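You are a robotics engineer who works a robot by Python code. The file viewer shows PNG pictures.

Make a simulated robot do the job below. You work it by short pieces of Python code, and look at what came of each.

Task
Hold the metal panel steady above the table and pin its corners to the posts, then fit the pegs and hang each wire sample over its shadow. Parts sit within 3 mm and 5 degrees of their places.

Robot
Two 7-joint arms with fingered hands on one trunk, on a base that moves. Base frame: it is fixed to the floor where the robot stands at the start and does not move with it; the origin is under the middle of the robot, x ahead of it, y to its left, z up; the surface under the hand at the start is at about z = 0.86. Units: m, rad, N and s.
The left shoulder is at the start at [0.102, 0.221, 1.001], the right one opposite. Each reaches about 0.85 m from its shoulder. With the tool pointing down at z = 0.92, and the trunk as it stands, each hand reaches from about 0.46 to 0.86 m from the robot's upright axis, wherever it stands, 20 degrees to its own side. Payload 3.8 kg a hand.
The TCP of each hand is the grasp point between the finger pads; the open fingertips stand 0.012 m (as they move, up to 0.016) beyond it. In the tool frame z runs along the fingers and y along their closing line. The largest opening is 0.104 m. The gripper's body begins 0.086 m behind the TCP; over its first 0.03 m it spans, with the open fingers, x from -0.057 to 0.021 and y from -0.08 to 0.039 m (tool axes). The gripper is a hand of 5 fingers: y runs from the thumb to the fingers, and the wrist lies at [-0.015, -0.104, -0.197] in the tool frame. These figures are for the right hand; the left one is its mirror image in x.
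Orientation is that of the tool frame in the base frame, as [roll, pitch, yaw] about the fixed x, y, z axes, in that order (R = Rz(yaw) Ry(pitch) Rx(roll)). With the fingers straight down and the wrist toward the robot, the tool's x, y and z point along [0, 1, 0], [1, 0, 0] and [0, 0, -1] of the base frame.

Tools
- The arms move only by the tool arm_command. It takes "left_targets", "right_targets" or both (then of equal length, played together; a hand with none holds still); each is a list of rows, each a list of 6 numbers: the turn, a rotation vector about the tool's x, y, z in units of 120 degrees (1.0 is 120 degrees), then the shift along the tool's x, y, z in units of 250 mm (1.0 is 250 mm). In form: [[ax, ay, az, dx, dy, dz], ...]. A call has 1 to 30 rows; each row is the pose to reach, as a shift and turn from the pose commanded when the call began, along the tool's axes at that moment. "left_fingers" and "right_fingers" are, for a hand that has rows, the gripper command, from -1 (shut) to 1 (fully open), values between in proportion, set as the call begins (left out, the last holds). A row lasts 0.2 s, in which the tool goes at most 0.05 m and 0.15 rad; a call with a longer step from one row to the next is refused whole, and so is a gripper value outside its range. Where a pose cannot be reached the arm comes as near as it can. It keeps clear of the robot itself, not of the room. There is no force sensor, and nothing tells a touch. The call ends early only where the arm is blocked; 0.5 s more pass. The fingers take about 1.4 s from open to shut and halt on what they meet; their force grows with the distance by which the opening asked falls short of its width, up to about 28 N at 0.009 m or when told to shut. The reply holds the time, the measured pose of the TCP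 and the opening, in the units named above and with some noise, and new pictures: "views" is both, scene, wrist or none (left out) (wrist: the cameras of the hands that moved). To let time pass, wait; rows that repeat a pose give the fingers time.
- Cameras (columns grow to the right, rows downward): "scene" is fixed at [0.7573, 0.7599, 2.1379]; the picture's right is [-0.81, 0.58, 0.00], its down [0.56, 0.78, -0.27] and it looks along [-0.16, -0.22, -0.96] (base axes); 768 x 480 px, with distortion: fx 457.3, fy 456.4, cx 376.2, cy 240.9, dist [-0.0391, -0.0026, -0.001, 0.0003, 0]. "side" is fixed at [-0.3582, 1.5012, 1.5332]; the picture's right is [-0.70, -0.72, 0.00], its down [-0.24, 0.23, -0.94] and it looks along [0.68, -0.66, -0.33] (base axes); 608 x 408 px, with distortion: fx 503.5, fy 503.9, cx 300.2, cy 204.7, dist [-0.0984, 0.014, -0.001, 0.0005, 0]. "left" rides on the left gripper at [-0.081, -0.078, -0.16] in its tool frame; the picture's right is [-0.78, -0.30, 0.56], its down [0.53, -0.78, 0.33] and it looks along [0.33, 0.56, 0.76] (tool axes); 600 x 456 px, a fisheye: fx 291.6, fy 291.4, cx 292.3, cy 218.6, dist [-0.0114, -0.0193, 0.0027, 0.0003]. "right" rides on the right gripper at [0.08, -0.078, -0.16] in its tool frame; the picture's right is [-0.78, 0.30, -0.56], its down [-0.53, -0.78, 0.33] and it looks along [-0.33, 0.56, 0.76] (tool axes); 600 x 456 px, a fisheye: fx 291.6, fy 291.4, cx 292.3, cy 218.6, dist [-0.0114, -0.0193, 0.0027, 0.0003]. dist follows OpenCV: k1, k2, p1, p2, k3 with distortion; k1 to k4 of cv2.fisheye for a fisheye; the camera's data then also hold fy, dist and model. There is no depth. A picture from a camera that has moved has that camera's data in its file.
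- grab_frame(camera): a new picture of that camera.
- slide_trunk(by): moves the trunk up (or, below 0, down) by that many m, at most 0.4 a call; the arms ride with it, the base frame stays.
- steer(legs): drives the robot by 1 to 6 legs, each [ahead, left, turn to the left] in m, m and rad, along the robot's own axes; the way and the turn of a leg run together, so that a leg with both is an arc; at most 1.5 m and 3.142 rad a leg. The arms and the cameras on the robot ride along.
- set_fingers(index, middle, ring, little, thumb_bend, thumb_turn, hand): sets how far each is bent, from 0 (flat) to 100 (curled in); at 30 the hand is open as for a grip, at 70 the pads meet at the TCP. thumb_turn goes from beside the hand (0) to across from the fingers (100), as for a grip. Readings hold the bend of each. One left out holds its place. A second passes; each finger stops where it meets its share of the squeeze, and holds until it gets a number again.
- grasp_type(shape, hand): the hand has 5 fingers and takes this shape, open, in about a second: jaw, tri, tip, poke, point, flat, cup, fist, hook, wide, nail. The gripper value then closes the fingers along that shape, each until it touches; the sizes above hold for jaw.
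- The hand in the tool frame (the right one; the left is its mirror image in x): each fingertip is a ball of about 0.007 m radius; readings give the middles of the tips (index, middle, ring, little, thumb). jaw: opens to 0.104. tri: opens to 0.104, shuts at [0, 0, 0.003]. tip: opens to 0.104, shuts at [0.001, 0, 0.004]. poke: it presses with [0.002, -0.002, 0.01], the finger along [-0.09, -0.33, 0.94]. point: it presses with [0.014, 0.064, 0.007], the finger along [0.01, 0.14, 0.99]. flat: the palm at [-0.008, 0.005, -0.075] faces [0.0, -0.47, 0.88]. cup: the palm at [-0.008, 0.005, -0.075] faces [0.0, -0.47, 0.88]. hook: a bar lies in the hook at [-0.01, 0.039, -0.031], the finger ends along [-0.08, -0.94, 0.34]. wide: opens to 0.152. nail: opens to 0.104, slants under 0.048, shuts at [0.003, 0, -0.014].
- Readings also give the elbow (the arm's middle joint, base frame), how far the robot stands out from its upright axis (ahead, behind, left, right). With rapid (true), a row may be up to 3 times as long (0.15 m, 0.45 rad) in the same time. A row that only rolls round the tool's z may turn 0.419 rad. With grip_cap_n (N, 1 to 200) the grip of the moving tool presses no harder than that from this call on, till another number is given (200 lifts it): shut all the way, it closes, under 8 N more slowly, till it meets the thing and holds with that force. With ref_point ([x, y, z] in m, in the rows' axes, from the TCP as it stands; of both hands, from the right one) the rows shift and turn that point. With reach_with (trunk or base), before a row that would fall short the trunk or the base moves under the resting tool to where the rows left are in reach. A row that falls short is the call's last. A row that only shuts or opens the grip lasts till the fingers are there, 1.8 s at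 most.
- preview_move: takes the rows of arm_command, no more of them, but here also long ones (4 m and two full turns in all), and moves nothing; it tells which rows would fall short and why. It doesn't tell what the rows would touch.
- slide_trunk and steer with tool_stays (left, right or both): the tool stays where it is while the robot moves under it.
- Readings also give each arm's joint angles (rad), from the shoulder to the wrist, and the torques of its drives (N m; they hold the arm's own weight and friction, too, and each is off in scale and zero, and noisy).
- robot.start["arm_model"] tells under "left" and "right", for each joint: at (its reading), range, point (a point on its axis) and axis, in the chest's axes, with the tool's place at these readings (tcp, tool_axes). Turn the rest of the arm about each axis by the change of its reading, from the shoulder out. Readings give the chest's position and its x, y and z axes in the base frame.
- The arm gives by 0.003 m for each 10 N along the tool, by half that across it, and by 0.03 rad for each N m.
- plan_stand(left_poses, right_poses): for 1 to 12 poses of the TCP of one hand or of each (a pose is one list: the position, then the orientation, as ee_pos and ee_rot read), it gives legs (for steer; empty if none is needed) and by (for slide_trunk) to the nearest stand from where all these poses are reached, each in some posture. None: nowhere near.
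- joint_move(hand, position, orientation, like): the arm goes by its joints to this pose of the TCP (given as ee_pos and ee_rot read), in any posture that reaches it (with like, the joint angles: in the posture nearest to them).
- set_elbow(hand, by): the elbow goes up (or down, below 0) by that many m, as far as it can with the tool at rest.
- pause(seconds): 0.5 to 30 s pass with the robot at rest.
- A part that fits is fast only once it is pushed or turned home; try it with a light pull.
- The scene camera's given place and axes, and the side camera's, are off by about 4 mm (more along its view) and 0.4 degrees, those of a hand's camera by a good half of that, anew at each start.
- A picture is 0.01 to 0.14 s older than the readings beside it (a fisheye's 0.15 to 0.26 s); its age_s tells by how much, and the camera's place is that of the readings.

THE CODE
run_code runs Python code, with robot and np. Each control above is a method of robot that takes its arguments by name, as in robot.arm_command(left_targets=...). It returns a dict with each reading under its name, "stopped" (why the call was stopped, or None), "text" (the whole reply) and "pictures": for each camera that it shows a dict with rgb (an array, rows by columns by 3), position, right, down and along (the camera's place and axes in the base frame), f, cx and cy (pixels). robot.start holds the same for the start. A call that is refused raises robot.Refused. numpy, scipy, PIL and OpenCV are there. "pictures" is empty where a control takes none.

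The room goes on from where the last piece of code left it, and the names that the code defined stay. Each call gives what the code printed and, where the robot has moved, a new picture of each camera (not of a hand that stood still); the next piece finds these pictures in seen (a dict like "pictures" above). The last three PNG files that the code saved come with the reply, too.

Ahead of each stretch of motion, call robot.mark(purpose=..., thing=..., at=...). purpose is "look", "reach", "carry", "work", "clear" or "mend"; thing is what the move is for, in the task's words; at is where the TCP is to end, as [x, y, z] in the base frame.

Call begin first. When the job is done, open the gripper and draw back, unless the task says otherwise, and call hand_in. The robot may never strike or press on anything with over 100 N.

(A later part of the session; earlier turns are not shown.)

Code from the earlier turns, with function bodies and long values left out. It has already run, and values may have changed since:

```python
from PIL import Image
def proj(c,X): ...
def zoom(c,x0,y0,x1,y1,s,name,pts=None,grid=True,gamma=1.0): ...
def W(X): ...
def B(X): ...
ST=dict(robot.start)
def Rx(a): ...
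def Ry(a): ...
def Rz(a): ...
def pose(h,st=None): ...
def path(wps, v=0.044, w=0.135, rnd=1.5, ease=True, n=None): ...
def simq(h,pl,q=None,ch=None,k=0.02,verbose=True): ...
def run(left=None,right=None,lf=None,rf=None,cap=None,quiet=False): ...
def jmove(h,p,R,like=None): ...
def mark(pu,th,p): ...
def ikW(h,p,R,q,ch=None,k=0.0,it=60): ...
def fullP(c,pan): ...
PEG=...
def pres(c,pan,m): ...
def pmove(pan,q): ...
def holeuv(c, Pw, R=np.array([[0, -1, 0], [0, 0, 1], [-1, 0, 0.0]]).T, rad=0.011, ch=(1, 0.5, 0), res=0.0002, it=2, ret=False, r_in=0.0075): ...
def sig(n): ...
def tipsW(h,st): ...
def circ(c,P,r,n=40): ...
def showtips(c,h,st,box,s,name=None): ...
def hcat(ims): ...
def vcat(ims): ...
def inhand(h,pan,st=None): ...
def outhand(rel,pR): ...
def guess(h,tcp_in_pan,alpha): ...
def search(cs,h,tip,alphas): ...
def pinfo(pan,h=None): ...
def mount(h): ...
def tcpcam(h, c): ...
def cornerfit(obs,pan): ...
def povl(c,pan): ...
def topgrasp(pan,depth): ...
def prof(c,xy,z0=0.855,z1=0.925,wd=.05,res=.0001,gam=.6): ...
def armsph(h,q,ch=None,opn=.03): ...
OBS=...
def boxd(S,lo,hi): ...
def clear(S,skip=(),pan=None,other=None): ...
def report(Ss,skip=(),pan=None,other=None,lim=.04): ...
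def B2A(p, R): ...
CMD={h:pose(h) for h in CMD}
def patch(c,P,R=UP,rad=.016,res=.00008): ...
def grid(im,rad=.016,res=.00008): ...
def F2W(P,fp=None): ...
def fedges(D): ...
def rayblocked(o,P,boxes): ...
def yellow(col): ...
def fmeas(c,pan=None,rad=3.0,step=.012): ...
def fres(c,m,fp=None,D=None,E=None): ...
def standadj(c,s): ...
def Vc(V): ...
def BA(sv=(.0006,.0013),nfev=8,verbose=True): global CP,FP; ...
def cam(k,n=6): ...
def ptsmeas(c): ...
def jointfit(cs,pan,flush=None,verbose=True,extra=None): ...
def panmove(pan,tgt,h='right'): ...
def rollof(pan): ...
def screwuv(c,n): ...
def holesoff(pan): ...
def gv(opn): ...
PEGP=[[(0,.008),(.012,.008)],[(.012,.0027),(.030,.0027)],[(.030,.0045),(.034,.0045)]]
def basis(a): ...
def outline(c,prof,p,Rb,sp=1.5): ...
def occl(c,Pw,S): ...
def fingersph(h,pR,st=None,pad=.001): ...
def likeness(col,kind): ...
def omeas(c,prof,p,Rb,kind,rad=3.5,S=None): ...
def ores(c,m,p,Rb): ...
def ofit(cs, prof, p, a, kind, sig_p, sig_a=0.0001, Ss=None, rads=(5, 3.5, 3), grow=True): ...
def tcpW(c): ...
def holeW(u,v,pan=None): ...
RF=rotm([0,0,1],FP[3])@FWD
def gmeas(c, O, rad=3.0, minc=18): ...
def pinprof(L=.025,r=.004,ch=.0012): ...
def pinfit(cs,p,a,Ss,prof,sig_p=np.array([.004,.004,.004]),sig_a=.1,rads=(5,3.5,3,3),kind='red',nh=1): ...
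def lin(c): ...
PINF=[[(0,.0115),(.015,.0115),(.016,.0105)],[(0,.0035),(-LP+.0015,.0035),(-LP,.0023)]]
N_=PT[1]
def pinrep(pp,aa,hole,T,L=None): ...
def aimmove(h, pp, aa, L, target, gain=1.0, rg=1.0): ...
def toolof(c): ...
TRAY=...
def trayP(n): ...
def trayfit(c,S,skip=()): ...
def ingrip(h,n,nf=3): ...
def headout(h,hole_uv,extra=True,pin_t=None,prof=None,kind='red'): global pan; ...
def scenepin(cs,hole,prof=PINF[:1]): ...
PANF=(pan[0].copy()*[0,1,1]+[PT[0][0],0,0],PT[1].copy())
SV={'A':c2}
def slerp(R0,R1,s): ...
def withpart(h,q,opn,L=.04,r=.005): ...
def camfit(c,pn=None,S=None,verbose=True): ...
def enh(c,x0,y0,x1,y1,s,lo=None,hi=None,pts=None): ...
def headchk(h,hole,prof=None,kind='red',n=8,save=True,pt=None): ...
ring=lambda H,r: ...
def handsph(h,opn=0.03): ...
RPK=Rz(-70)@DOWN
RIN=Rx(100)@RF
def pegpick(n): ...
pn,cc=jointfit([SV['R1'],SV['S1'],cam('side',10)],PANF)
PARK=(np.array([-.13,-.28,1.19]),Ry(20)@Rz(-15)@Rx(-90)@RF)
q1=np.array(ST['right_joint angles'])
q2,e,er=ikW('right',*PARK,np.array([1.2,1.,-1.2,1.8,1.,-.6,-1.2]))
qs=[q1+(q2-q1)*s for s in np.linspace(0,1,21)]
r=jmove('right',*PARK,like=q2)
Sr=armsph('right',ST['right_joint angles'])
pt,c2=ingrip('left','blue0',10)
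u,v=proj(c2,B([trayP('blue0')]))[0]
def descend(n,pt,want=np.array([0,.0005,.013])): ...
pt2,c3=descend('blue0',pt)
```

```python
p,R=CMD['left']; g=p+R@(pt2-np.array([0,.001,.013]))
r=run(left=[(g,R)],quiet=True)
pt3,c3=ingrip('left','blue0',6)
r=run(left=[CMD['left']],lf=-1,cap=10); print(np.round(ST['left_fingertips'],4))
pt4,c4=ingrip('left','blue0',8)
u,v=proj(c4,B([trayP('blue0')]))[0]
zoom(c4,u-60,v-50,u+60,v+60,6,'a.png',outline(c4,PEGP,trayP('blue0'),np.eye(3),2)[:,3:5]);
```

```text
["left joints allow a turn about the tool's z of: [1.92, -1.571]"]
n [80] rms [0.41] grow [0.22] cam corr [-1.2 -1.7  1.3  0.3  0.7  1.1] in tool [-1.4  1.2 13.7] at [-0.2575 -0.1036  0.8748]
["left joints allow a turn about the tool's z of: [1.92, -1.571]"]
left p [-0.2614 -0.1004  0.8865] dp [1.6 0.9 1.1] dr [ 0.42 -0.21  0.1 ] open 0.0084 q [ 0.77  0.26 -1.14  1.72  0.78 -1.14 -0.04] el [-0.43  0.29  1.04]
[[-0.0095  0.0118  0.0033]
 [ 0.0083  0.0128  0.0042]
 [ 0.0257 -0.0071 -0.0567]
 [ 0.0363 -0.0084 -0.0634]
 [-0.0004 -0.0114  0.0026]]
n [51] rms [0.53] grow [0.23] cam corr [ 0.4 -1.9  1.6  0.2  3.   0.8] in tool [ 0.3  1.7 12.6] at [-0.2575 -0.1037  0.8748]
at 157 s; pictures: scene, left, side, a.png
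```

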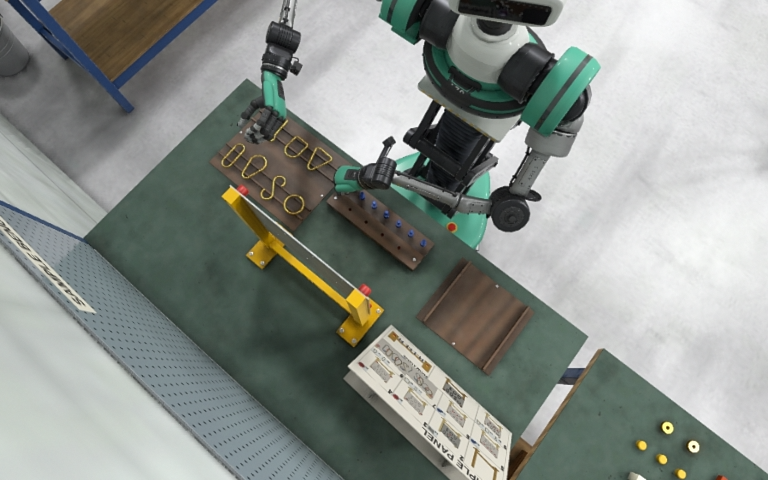

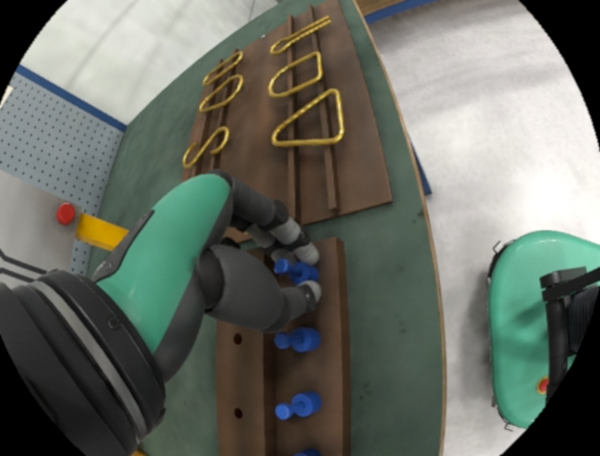

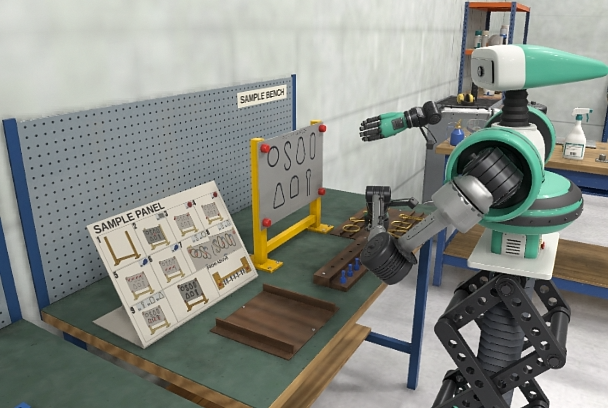

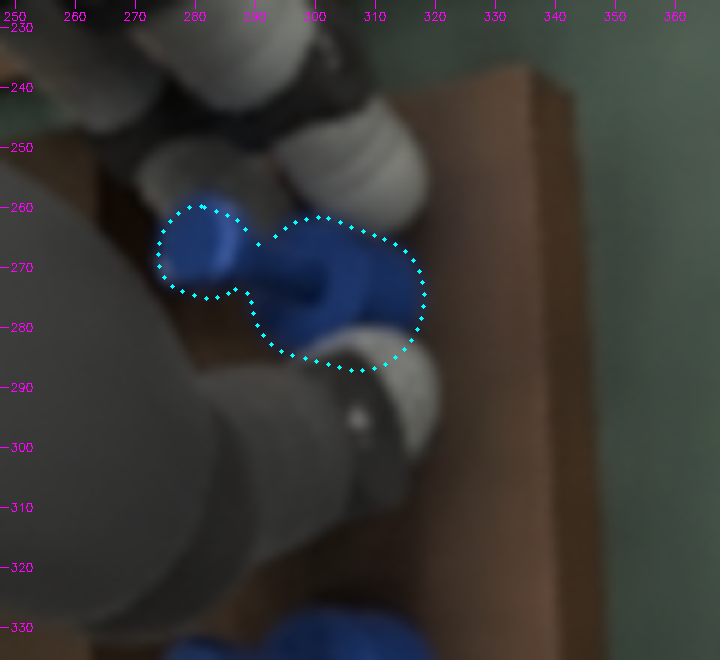

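```python
HP={k:holeW(*PEG[k],PANF) for k in PEG}
def carrypeg(n,k,off=np.zeros(3),gap=.028):
    p,R=CMD['left']; pre=HP[k]+N_[:,2]*(.013+gap)+off
    m=p*.45+pre*.55; m[0]=-.17
    pl=path([(p,R),(p+[0,0,.05],R,.02),(m,slerp(R,RIN,.6)),(pre+N_[:,2]*.025,RIN),(pre,RIN,.025)])
    o=simq('left',pl,verbose=False); print(len(pl),'rows, margin %.2f'%o[:,12].min(),'err %.4f'%o[:,7].max())
    report([withpart('left',q[:7],.014,L=.026) for q in o[3:]],pan=PANF,other=Sr,skip=(n,n+'k'))
    return pl
pl=carrypeg('blue0','oval')
mark('carry','peg',HP['oval']+N_[:,2]*.013)
r=run(left=pl)
TRAY.pop('blue0'); OBS.pop('blue0'); OBS.pop('blue0k')
c=camfit(cam('left',16)); T=toolof(c); S=fingersph('left',T); cr=camfit(cam('right',16),S=np.r_[armsph('left',ST['left_joint angles'],opn=.014),Sr]); cs=cam('scene',12)
pp,aa,ms,info=ofit([c],PEGP,T[0]+T[1]@pt4,-T[1][:,2],'blue',np.array([.003,.003,.002]),.08,[S]); print(info)
pinrep(pp,aa,HP['oval'],T,.010)
u,v=proj(c,B([pp]))[0]
e=enh(c,u-45,v-30,u+45,v+30,9,0,200,np.r_[outline(c,PEGP,pp,basis(aa),2)[:,3:5],proj(c,B(ring(HP['oval'],.0035)))])
u,v=proj(cs,B([pp]))[0]; b=zoom(cs,u-18,v-20,u+20,v+18,14,None,outline(cs,PEGP,pp,basis(aa),1.5)[:,3:5])
u,v=proj(cr,B([pp]))[0]; d=zoom(cr,u-40,v-30,u+40,v+30,9,None,outline(cr,PEGP,pp,basis(aa),2)[:,3:5])
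Image.fromarray(vcat([hcat([e,b]),d])).save('a.png')
```

```text
18 rows, margin 0.59 err 0.0000
clear: {'panel': (14, 14), 'pinTR': (27, 14), 'blue1k': (34, 0), 'postR': (37, 14), 'trayR': (37, 0)}
["left joints allow a turn about the tool's z of: [2.094, -0.873]"]
left p [-0.0424 -0.118   1.2105] dp [-0.4  0.3  0.9] dr [ 0.24 -0.34  0.2 ] open 0.0074 q [ 1.39  0.25 -1.33  1.65  0.15 -0.77 -0.54] el [-0.34  0.29  1.19]
  cam: pan 125 0.15 frame 37 0.15 [-2.5  1.3 -0.   0.3  2.6 -0.2]
  cam: pan 0 0.00 frame 185 0.39 [ 2.1  1.3  1.   2.4 -0.4 -1.9]
n [41] rms [0.27] grow [-0.18]
  head [ 1.6  5.5 26.4] tip [ 1.6  5.8 16.4] axis [ 0.3 -1.7] in tool [ 1.7  3.  13.1] [ 1.7 -0.2]
at 161 s; pictures: scene, left, side, a.png
```

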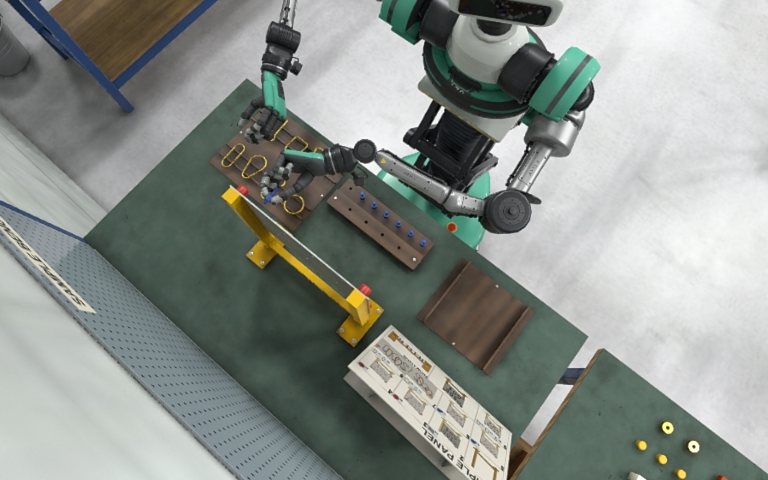

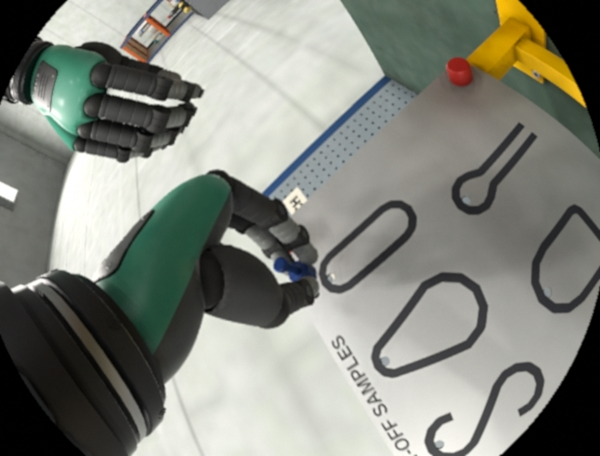

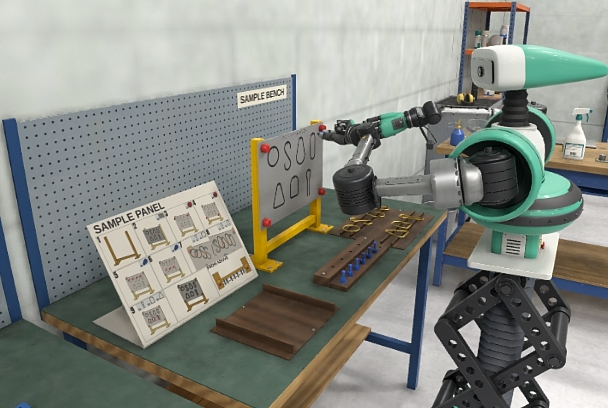

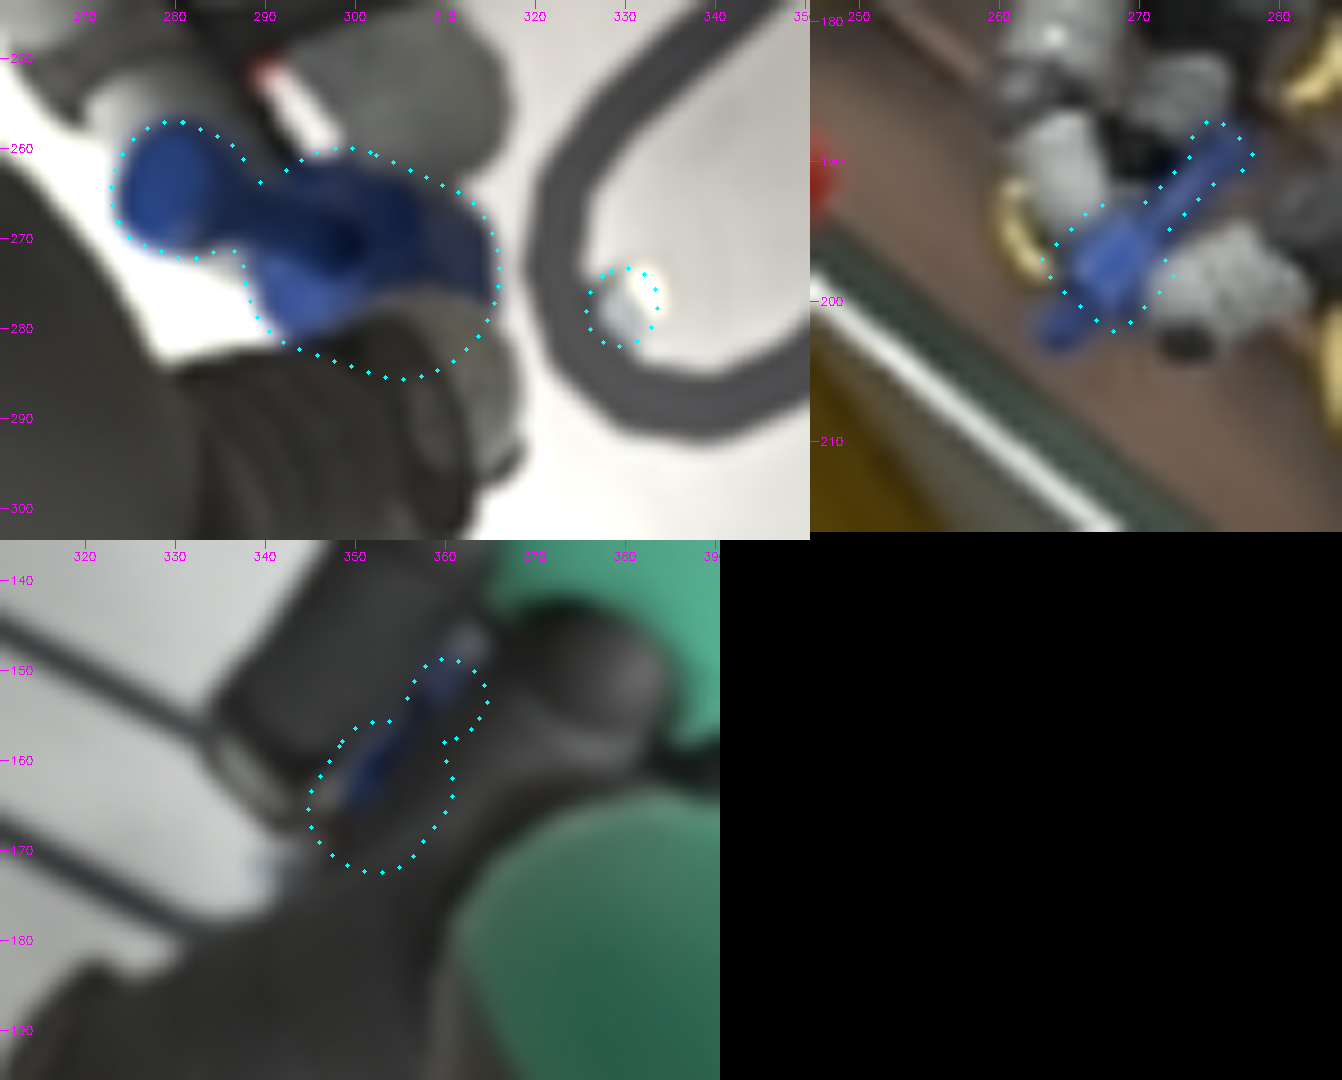

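```python
cs=cam('scene',30)
for n,(u,v) in (('TL',(-.17,.11)),('TR',(.17,.11))):
    H=holeW(u,v,PANF); pq,aq,ms,info=ofit([cs],PINF[:1],H,N_[:,2],'red',np.array([.003,.003,.003]),.005); print(n,info,np.round(N_.T@(pq-H)*1e3,1))
print(np.round(N_.T@(W(cs['position'])-HP['oval']),3), np.round(N_.T@(W(c['position'])-HP['oval']),3))
PEGF=PEGP+[[(0,.003),(-.008,.003),(-.009,.002)]]
p2_,a2_,ms,info=ofit([c,cs],PEGF,pp,aa,'blue',np.array([.003,.003,.003]),.08,[S,S],rads=(3.5,3,3)); print(info); pinrep(p2_,a2_,HP['oval'],T,.009)
u,v=proj(cs,B([pp]))[0]; b=zoom(cs,u-12,v-16,u+14,v+10,25,None,np.r_[outline(cs,PEGF,p2_,basis(a2_),.7)[:,3:5]])
b2=zoom(cs,u-12,v-16,u+14,v+10,25,None,ms[1][:,3:5])
Image.fromarray(hcat([b,b2])).save('a.png')
```

```text
TL n [26] rms [0.28] grow [-0.18] [0.2 0.3 2.2]
TR n [25] rms [0.37] grow [-0.35] [0.4 0.4 1.8]
[-0.403  0.921 -0.096] [-0.092 -0.062  0.202]
n [41, 23] rms [0.27, 0.7] grow [-0.23  0.34]
  head [ 1.   5.2 27.2] tip [ 0.9  5.5 18.2] axis [ 0.5 -1.8] in tool [ 1.3  2.4 12.3] [ 1.8 -0.4]
at 161 s; pictures: a.png
```

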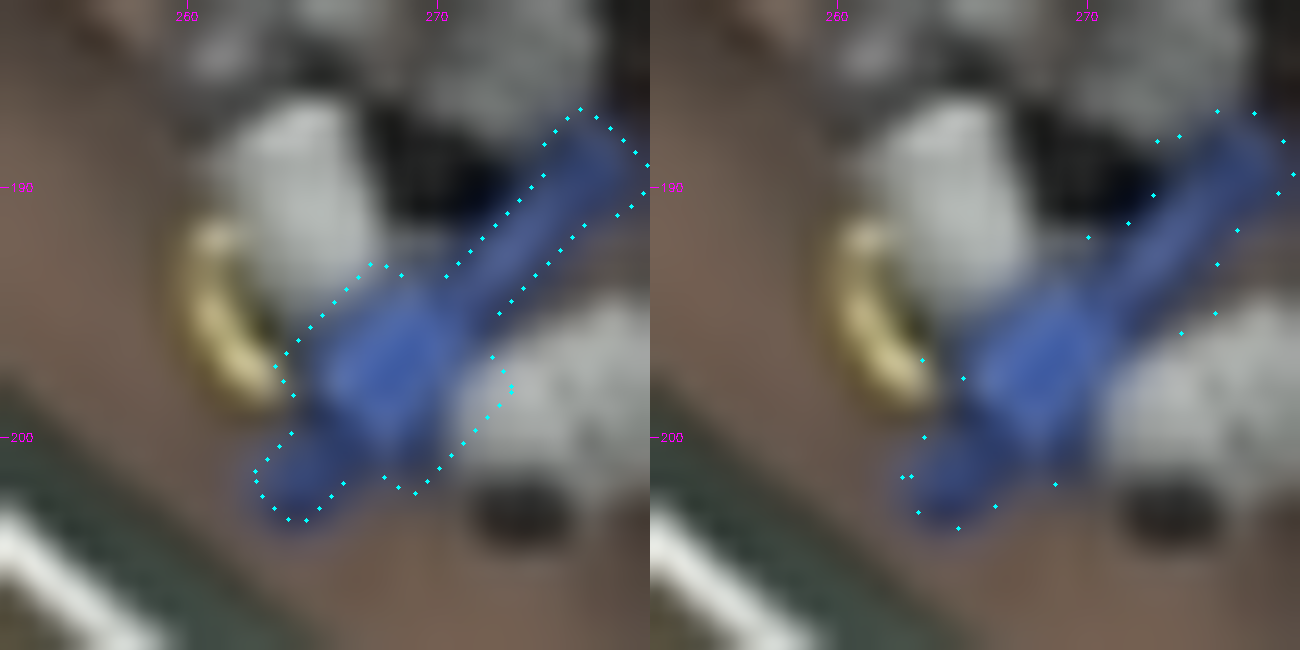

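```python
LG=.010; PEGF=PEGP+[[(0,.003),(-.009,.003),(-.010,.002)]]
def pegmeas(k,pt0,scene=True,n=12,sig=(.002,.002,.001)):
    c=camfit(cam('left',n)); T=toolof(c); S=fingersph('left',T); cs=cam('scene',n)
    pp,aa,ms,info=ofit([c],PEGP,T[0]+T[1]@pt0[0],T[1]@pt0[1],'blue',np.array(sig),.06,[S]); print('  ',info)
    pinrep(pp,aa,HP[k],T,LG)
    u,v=proj(c,B([pp]))[0]
    e=enh(c,u-45,v-30,u+45,v+30,9,0,220,np.r_[outline(c,PEGF,pp,basis(aa),2)[:,3:5],proj(c,B(ring(HP[k],.0035)))])
    u,v=proj(cs,B([pp]))[0]; b=zoom(cs,u-12,v-16,u+15,v+11,20,None,outline(cs,PEGF,pp,basis(aa),1)[:,3:5])
    Image.fromarray(hcat([e,b])).save('a.png')
    return pp,aa,(T[1].T@(pp-T[0]),T[1].T@aa),c
pp=(pp+p2_)/2; peg_t=(T[1].T@(pp-T[0]),T[1].T@aa)
p1,R1=aimmove('left',pp,aa,LG,HP['oval']+N_@[0,-.0004,.0035],rg=.8)
r=run(left=path([CMD['left'],(p1,R1)],v=.008,rnd=1))
pp,aa,peg_t,c=pegmeas('oval',peg_t)
```

```text
["left joints allow a turn about the tool's z of: [1.92, -0.873]"]
left p [-0.0286 -0.1163  1.2051] dp [0.2 0.7 0.9] dr [ 0.22 -0.24  0.22] open 0.0074 q [ 1.4   0.24 -1.34  1.59  0.19 -0.73 -0.56] el [-0.34  0.29  1.19]
  cam: pan 100 0.17 frame 38 0.14 [-0.4  3.1 -0.3  1.1  3.6  0.1]
   n [40] rms [0.23] grow [-0.13]
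  head [-0.5 -0.9 12. ] tip [-0.5 -0.8  2. ] axis [ 0.4 -0.4] in tool [ 1.5  2.7 12.9] [ 1.8 -0.5]
at 162 s; pictures: scene, left, side, a.png
```

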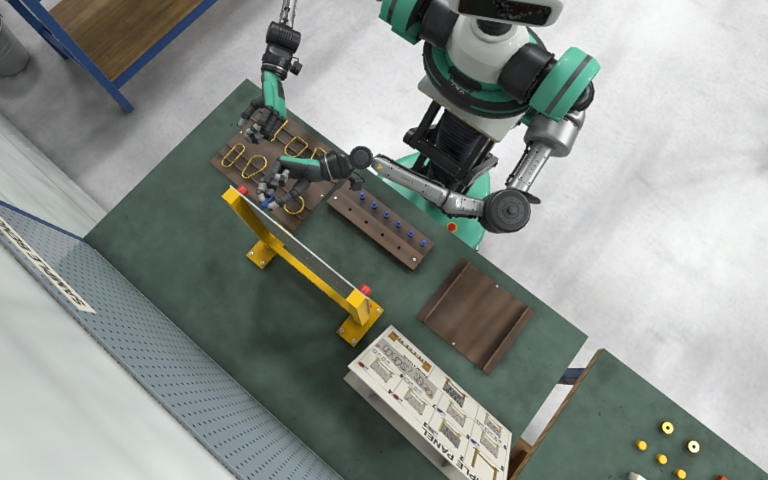

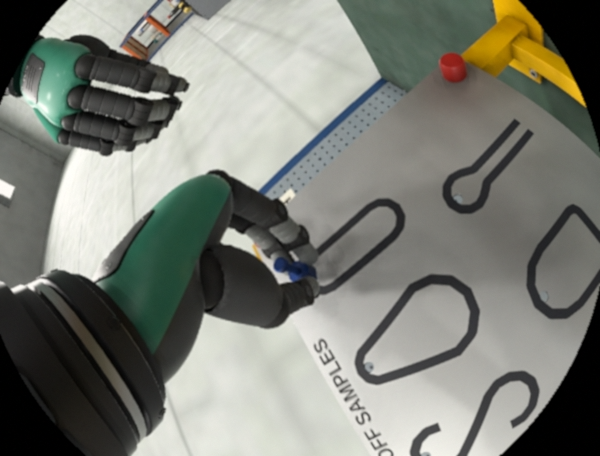

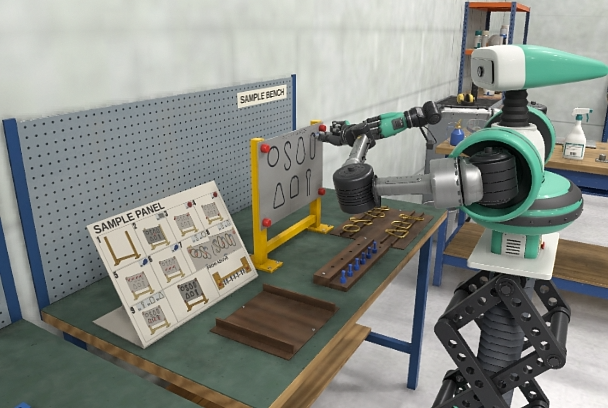

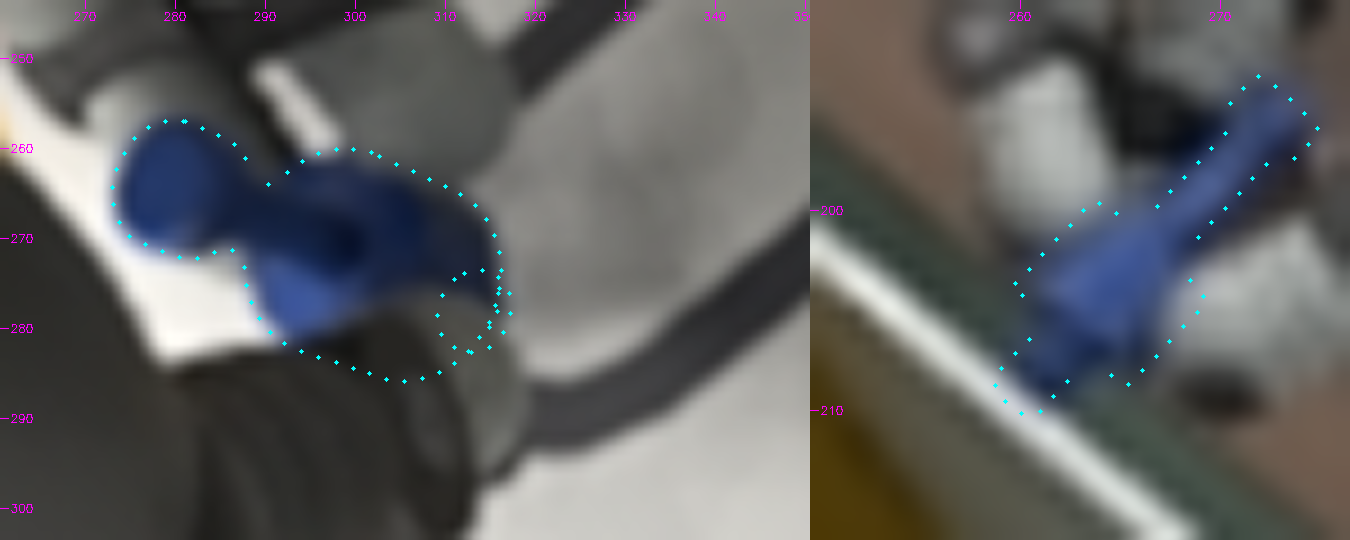

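```python
p,R=CMD['left']
p1=p+N_@[.0007,.0009,-.0005]
r=run(left=[(p1,R),(p1+N_@[0,0,-.002],R),(p1+N_@[0,0,-.005],R),(p1+N_@[0,0,-.008],R)])
print(np.round(ST['left_fingertips'],4)[[0,1,4]])
pp,aa,peg_t2,c=pegmeas('oval',peg_t)
```

```text
["left joints allow a turn about the tool's z of: [1.92, -0.873]"]
left p [-0.0227 -0.1183  1.2081] dp [-2.3 -0.6  3. ] dr [ 0.22 -0.24  0.22] open 0.0076 q [ 1.41  0.22 -1.34  1.56  0.21 -0.71 -0.57] el [-0.34  0.28  1.19]
[[-0.0092  0.0095  0.0044]
 [ 0.0091  0.0123  0.0038]
 [-0.0001 -0.0093  0.0029]]
  cam: pan 118 0.17 frame 35 0.15 [-2.3  2.3 -0.1  2.8  3.5 -0.3]
   n [44] rms [0.3] grow [-0.06]
  head [0.6 0.8 6.6] tip [ 0.5  0.5 -3.4] axis [1.1 1.4] in tool [ 1.1  2.7 12.7] [-0.1 -1. ]
at 163 s; pictures: scene, left, side, a.png
```

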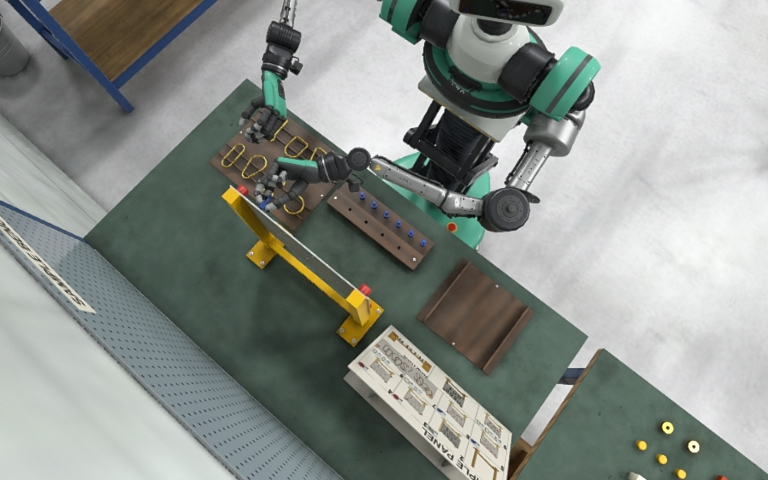

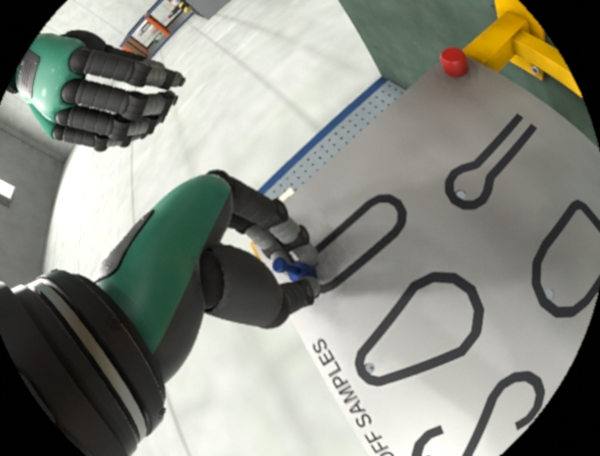

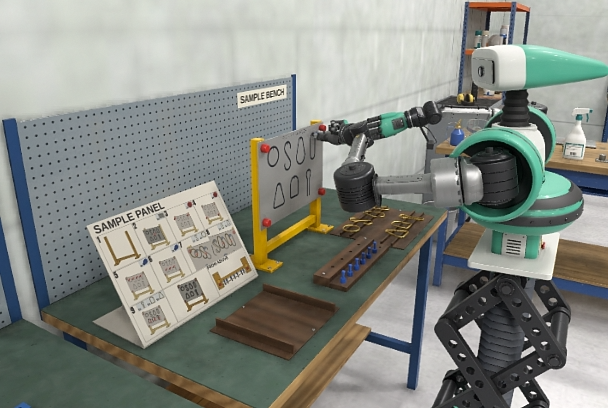

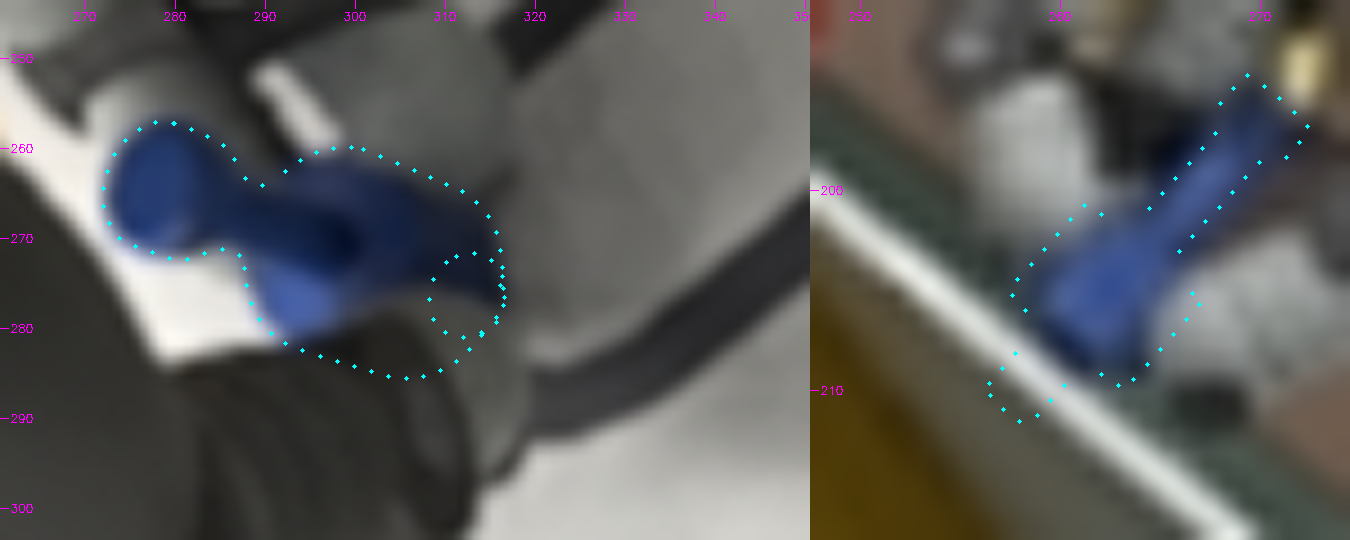

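```python
p,R=CMD['left']
mark('work','peg: press home',HP['oval']+N_[:,2]*.012)
r=run(left=[(p+N_@[0,-.001,-d],R) for d in (.003,.007,.010,.013)],lf=-1,cap=20)
print(np.round(ST['left_fingertips'],4)[[0,1,4]])
pp,aa,peg_t2,c=pegmeas('oval',peg_t,sig=(.002,.002,.002))
```

```text
["left joints allow a turn about the tool's z of: [1.745, -0.873]"]
left p [-0.0161 -0.1182  1.2091] dp [-8.7 -0.4  5. ] dr [ 0.19 -0.43 -0.02] open 0.0077 q [ 1.41  0.21 -1.34  1.51  0.21 -0.68 -0.58] el [-0.34  0.28  1.19]
[[-0.0099  0.0091  0.0026]
 [ 0.0078  0.012   0.0024]
 [-0.0001 -0.0093  0.0029]]
  cam: pan 106 0.19 frame 32 0.17 [-2.6  1.1 -0.6  1.4  3.3  2. ]
   n [40] rms [0.27] grow [-0.04]
  head [1.7 1.2 0.1] tip [ 1.2  1.  -9.8] axis [2.6 1.2] in tool [ 1.3  2.7 12.8] [-0.4 -2.6]
at 164 s; pictures: scene, left, side, a.png
```

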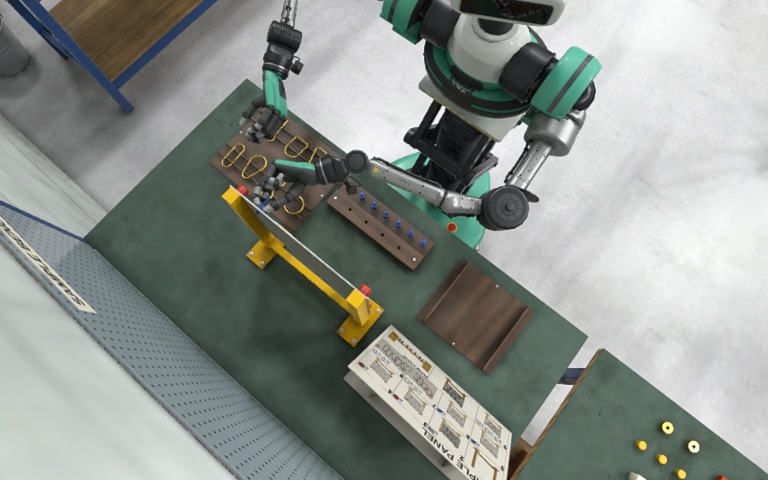

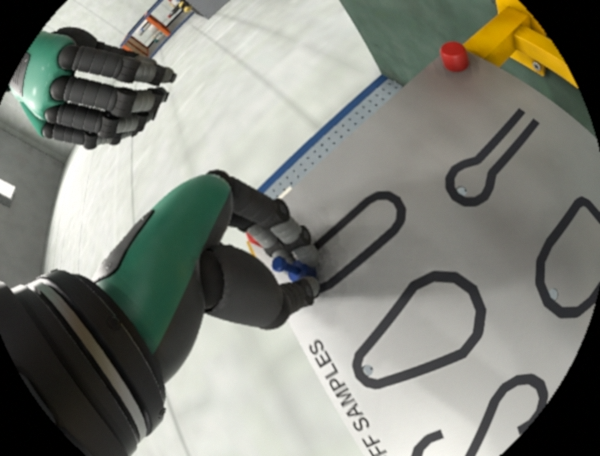

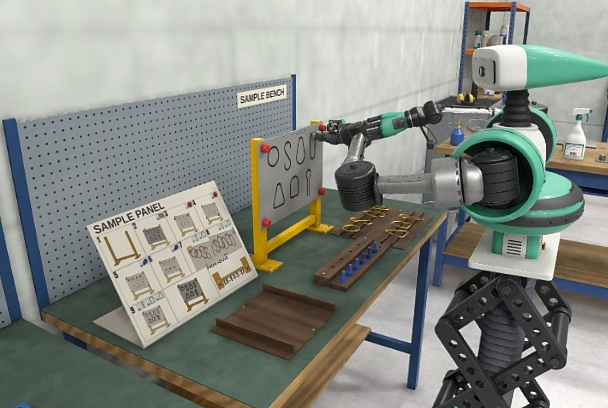

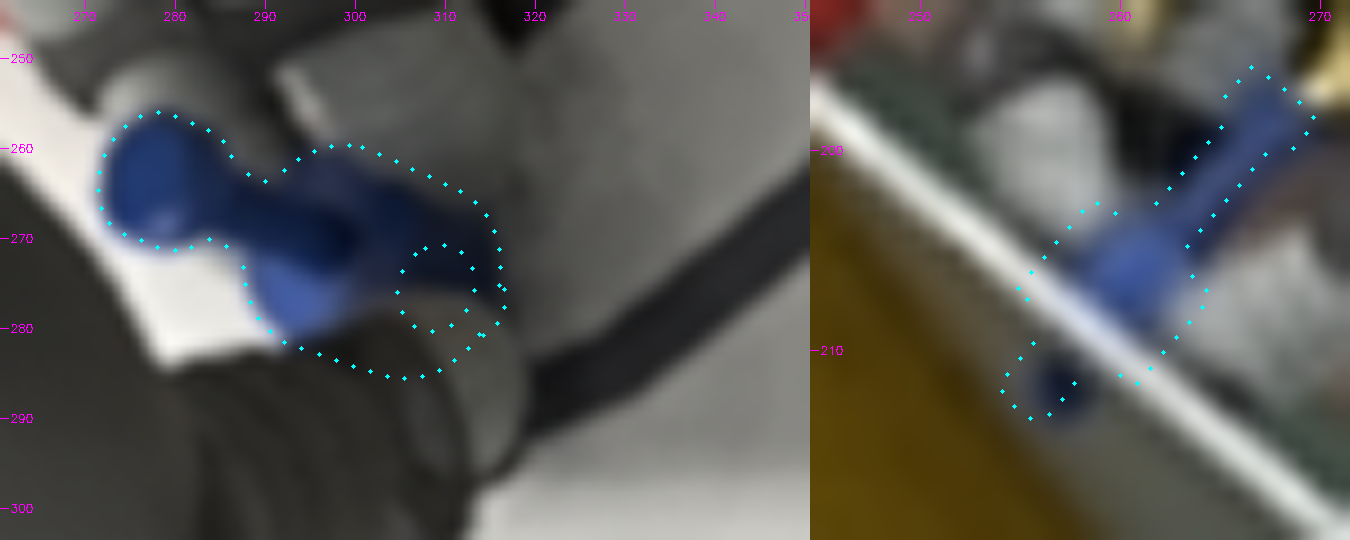

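```python
def pulltest(h,thing,dz=0.):
    p,R=CMD[h]; pm,Rm=pose(h)
    p1=np.array([pm[0]-0.001,p[1],p[2]+dz]); p2=p1+[-.005,0,0]
    mark('work',thing+': light pull',p2)
    r=run(**{h:[((p+p1)/2,R),(p1,R),((p1+p2)/2,R),(p2,R)],h[0]+'f':-1},cap=3)
def pegdepth(k,n=12,save=True,right=False):
    H=HP[k]; c=camfit(cam('left',n)); T=toolof(c); S=fingersph('left',T); cs=cam('scene',n); ims=[]
    cams=[c,cs]+([camfit(cam('right',n),verbose=False)] if right else [])
    for c_ in cams:
        pq,aq,ms,info=ofit([c_],PEGP[1:] if c_ is cs else PEGP,H,N_[:,2],'blue',np.array([.0003,.0003,.004]),.01,[S],rads=(5,3.5,3) if c_ is not cs else (3,3))
        print('  ',c_['name'],info,np.round(N_.T@(pq-H)*1e3,1))
        u,v=proj(c_,B([H+N_[:,2]*.012]))[0]; w=40 if c_ is c else 14 if c_ is cs else 22
        ims.append(zoom(c_,u-w,v-w,u+w,v+w,250/w,None,outline(c_,PEGF if c_ is cs else PEGP,H,basis(N_[:,2]),w/20)[:,3:5],gamma=.8))
    if save: Image.fromarray(hcat(ims)).save('a.png')
    return c
pulltest('left','peg',.002)
c=pegdepth('oval')
```

```text
["left joints allow a turn about the tool's z of: [1.92, -0.873]"]
left p [-0.0182 -0.1177  1.2076] dp [3.9 0.1 1.5] dr [ 0.22 -0.18  0.29] open 0.0076 q [ 1.41  0.22 -1.33  1.55  0.21 -0.7  -0.57] el [-0.34  0.28  1.19]
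  cam: pan 126 0.18 frame 33 0.16 [-2.1  2.1 -0.3  0.7  2.4 -1.5]
   left n [44] rms [0.34] grow [-0.18] [-0.   0.   1.3]
   scene n [16] rms [0.82] grow [0.49] [0.2 0.1 0.4]
at 165 s; pictures: scene, right, left, side, a.png
```

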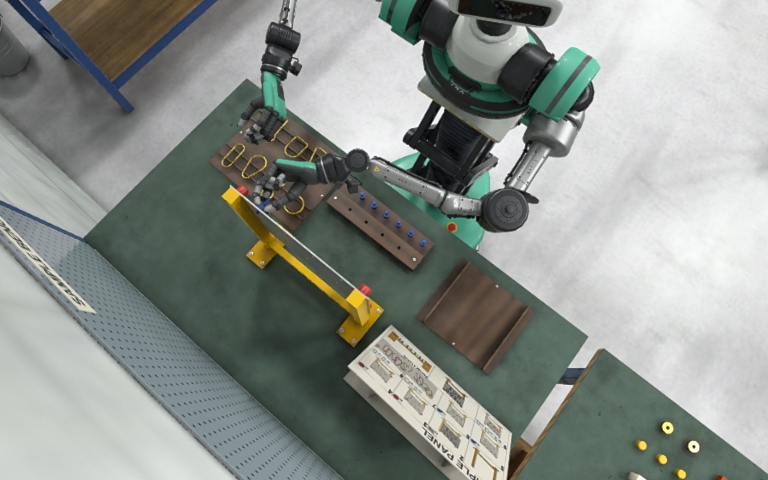

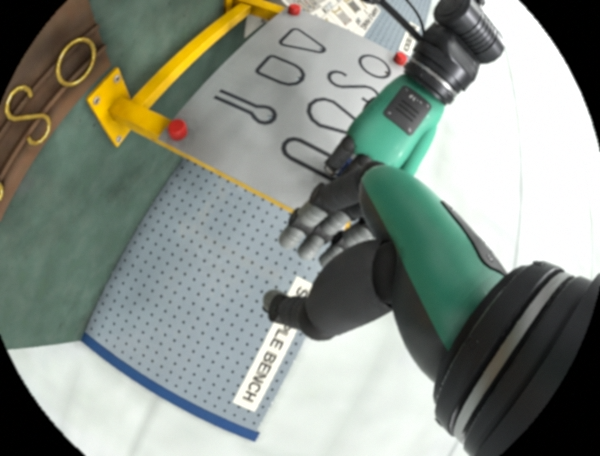

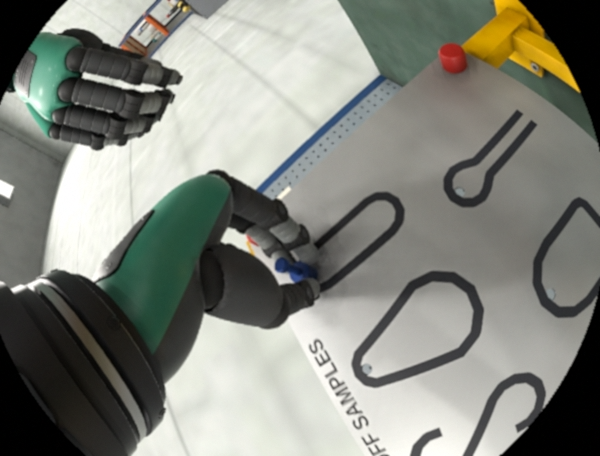

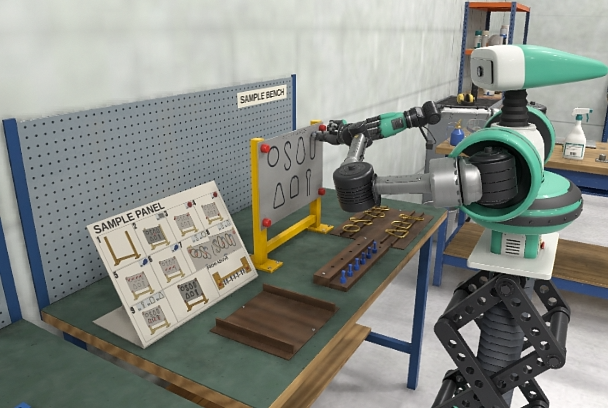

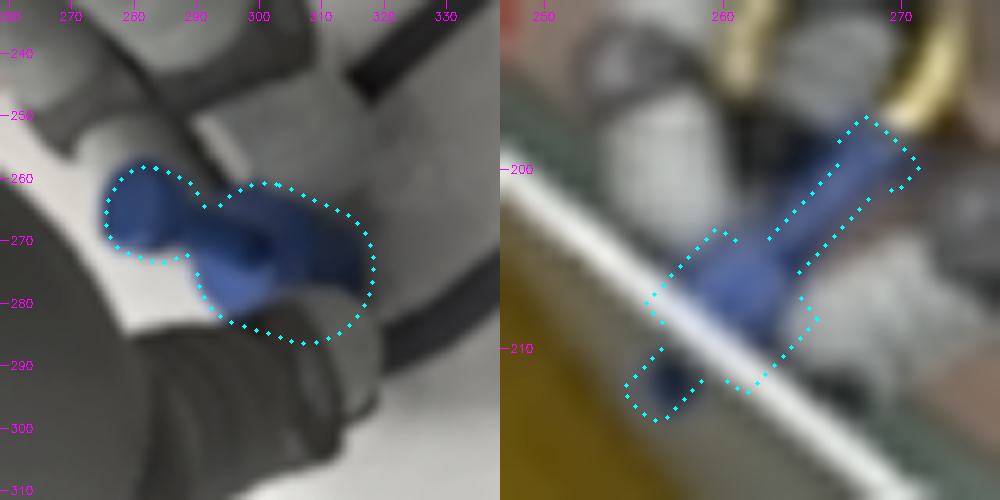

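```python
def pegobs(k):
    H=HP[k]; OBS['peg_'+k]=(H+[-.012,-.008,-.008],H+[0,.008,.008]); OBS['peg_'+k+'k']=(H+[-.034,-.0045,-.0045],H+[0,.0045,.0045])
def topeg(n,prev):
    pegobs(prev)
    p,R=CMD['left']; pk=trayP(n)+[-.0052,.0014,.0108]; back=p+[-.045,0,0]
    m=back*.5+(pk+[0,0,.07])*.5; m[0]=-.19
    pl=path([(p,R),(back,R,.025),(m,slerp(R,RPK,.5)),(pk+[0,0,.075],RPK),(pk+[0,0,.045],RPK,.025)])
    o=simq('left',pl,verbose=False); print(len(pl),'rows, margin %.2f'%o[:,12].min(),'err %.4f'%o[:,7].max())
    report([armsph('left',q[:7],opn=.026) for q in o],pan=PANF,other=Sr,lim=.025)
    mark('clear','peg',back)
    run(left=[CMD['left']],lf=gv(.026),cap=200,quiet=True)
    c=pegdepth(prev,8,save=False)
    mark('reach','peg',pk)
    run(left=pl)
    pt,c2=ingrip('left',n,8); return pt
pt=topeg('blue1','oval')
pt2,c3=descend('blue1',pt,np.array([.001,.0008,.012]))
```

```text
17 rows, margin 0.51 err 0.0000
clear: {'peg_ovalk': (8, 0), 'peg_oval': (11, 0), 'blue1k': (14, 16), 'pinTR': (15, 0), 'panel': (17, 0), 'blue2k': (21, 16), 'postR': (24, 0)}
["left joints allow a turn about the tool's z of: [1.92, -0.873]"]
  cam: pan 125 0.17 frame 33 0.17 [-1.9  2.9  0.3  1.   3.4 -1. ]
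   left n [79] rms [0.38] grow [-0.17] [0.1 0.  0.9]
   scene n [16] rms [0.61] grow [0.53] [0.5 0.3 0.2]
["left joints allow a turn about the tool's z of: [2.967, -1.571]"]
left p [-0.2621 -0.0555  0.9319] dp [0.7 1.2 1.3] dr [ 0.12 -0.08 -0.02] open 0.0252 q [ 0.82  0.4  -1.08  1.9   0.9  -1.22 -0.02] el [-0.42  0.34  1.05]
n [59] rms [0.33] grow [0.2] cam corr [-2.4 -3.1 -1.2 -0.1  0.5  1.3] in tool [ 1.7  2.6 60.3] at [-0.2573 -0.0587  0.8748]
["left joints allow a turn about the tool's z of: [2.967, -1.92]"]
left p [-0.2611 -0.0584  0.8858] dp [ 0.5 -0.2  3.5] dr [ 0.2  -0.48 -0.19] open 0.026 q [ 0.78  0.4  -1.14  1.82  0.86 -1.11 -0.07] el [-0.43  0.33  1.05]
n [80] rms [0.4] grow [0.23] cam corr [-2.1 -2.3 -0.1 -0.1  0.4  0.8] in tool [ 0.  -0.4 13.8] at [-0.2574 -0.059   0.8748]
at 172 s; pictures: scene, left, side, a.png
```

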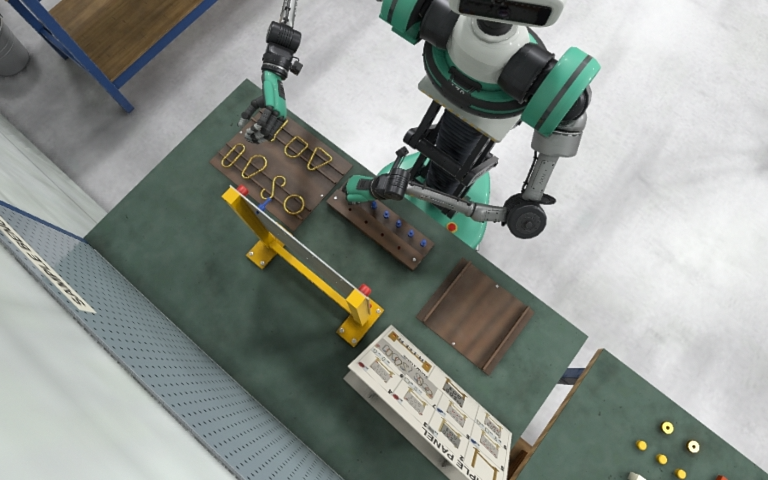

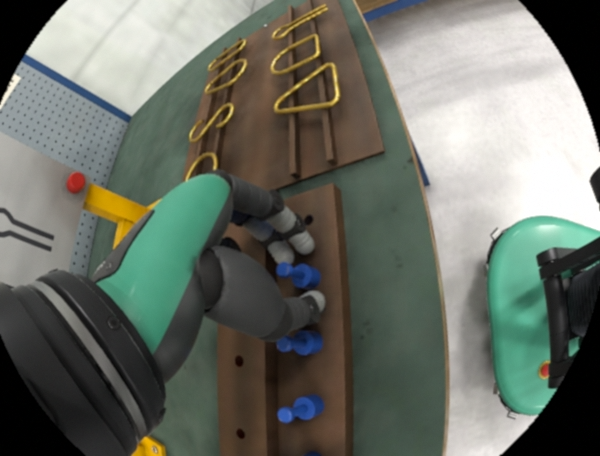

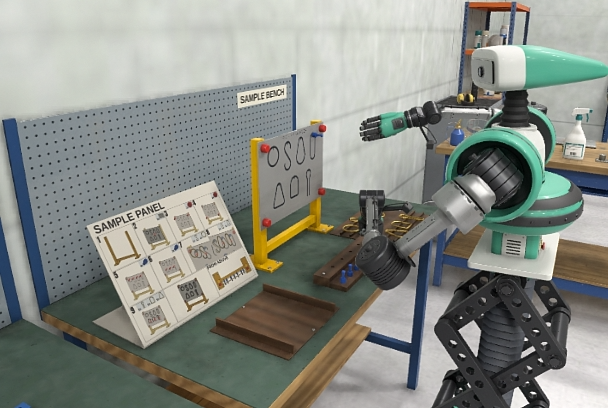

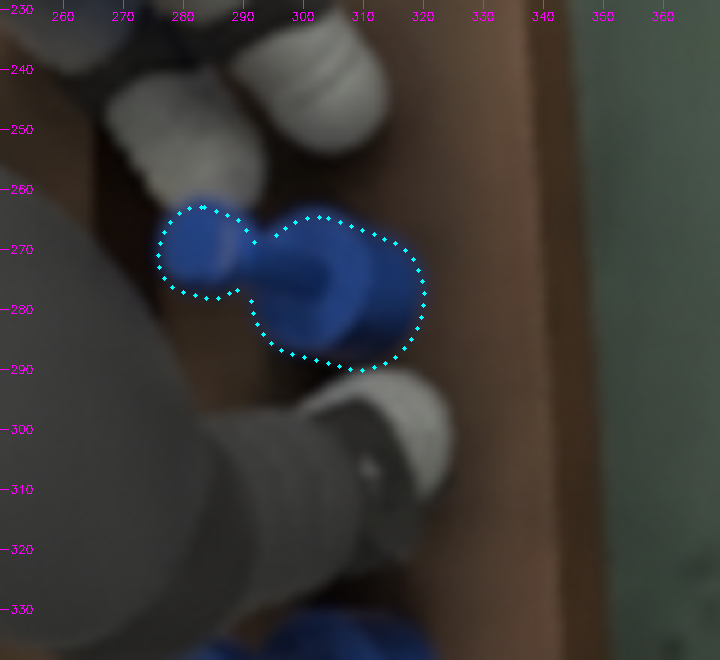

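```python
p,R=CMD['left']; g=np.r_[p[:2]+[0,.001],.888]
run(left=[(g,R)])
def grippeg(n):
    run(left=[CMD['left']],lf=-1,cap=10,quiet=True); print(np.round(ST['left_fingertips'],4)[[0,1,4]].tolist(),ST['left_opening'])
    pt4,c4=ingrip('left',n,6); return pt4
pt4=grippeg('blue1')
def bringpeg(n,k,pt4,off=np.array([-.003,.001,-.0046])):
    pl=carrypeg(n,k,off,gap=.019+pt4[2]-.013)
    mark('carry','peg',HP[k]+N_[:,2]*.013)
    run(left=pl)
    TRAY.pop(n); OBS.pop(n); OBS.pop(n+'k')
    return pegmeas(k,(pt4+[.001,.001,0],np.array([0,0,-1.])),sig=(.002,.002,.001))
if .003<ST['left_opening']<.013:
    pp,aa,peg_t,c=bringpeg('blue1','pear',pt4)
```

```text
["left joints allow a turn about the tool's z of: [2.967, -1.745]"]
left p [-0.2602 -0.0569  0.8871] dp [ 1.3  0.2 -0.9] dr [ 0.26 -0.27 -0.08] open 0.0257 q [ 0.78  0.4  -1.14  1.82  0.86 -1.11 -0.06] el [-0.43  0.34  1.05]
["left joints allow a turn about the tool's z of: [2.967, -1.745]"]
[[-0.0086, 0.0117, 0.004], [0.01, 0.0106, 0.0031], [-0.0001, -0.0118, 0.0031]] 0.0078
n [45] rms [0.78] grow [0.48] cam corr [-1.3 -2.5 -0.2 -0.3  0.8  1.3] in tool [-0.3  3.7 15.2] at [-0.2559 -0.0616  0.8748]
18 rows, margin 0.43 err 0.0000
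clear: {'panel': (10, 14), 'blue2k': (36, 0), 'peg_ovalk': (38, 14), 'trayR': (38, 0)}
["left joints allow a turn about the tool's z of: [3.491, -1.047]"]
left p [-0.0383 -0.04    1.2064] dp [-0.3 -0.7  1.4] dr [ 0.36 -0.03  0.06] open 0.0076 q [ 1.33  0.48 -1.27  1.81  0.23 -0.7  -0.62] el [-0.36  0.36  1.18]
  cam: pan 208 0.18 frame 58 0.33 [-1.4  3.   0.1  2.3  4.4  0.5]
   n [44] rms [0.41] grow [0.29]
  head [ 0.5 -0.6 18.7] tip [ 0.2 -0.1  8.7] axis [ 1.8 -2.8] in tool [ 0.7  2.1 15.8] [ 2.8 -2. ]
at 178 s; pictures: scene, left, side, a.png
```

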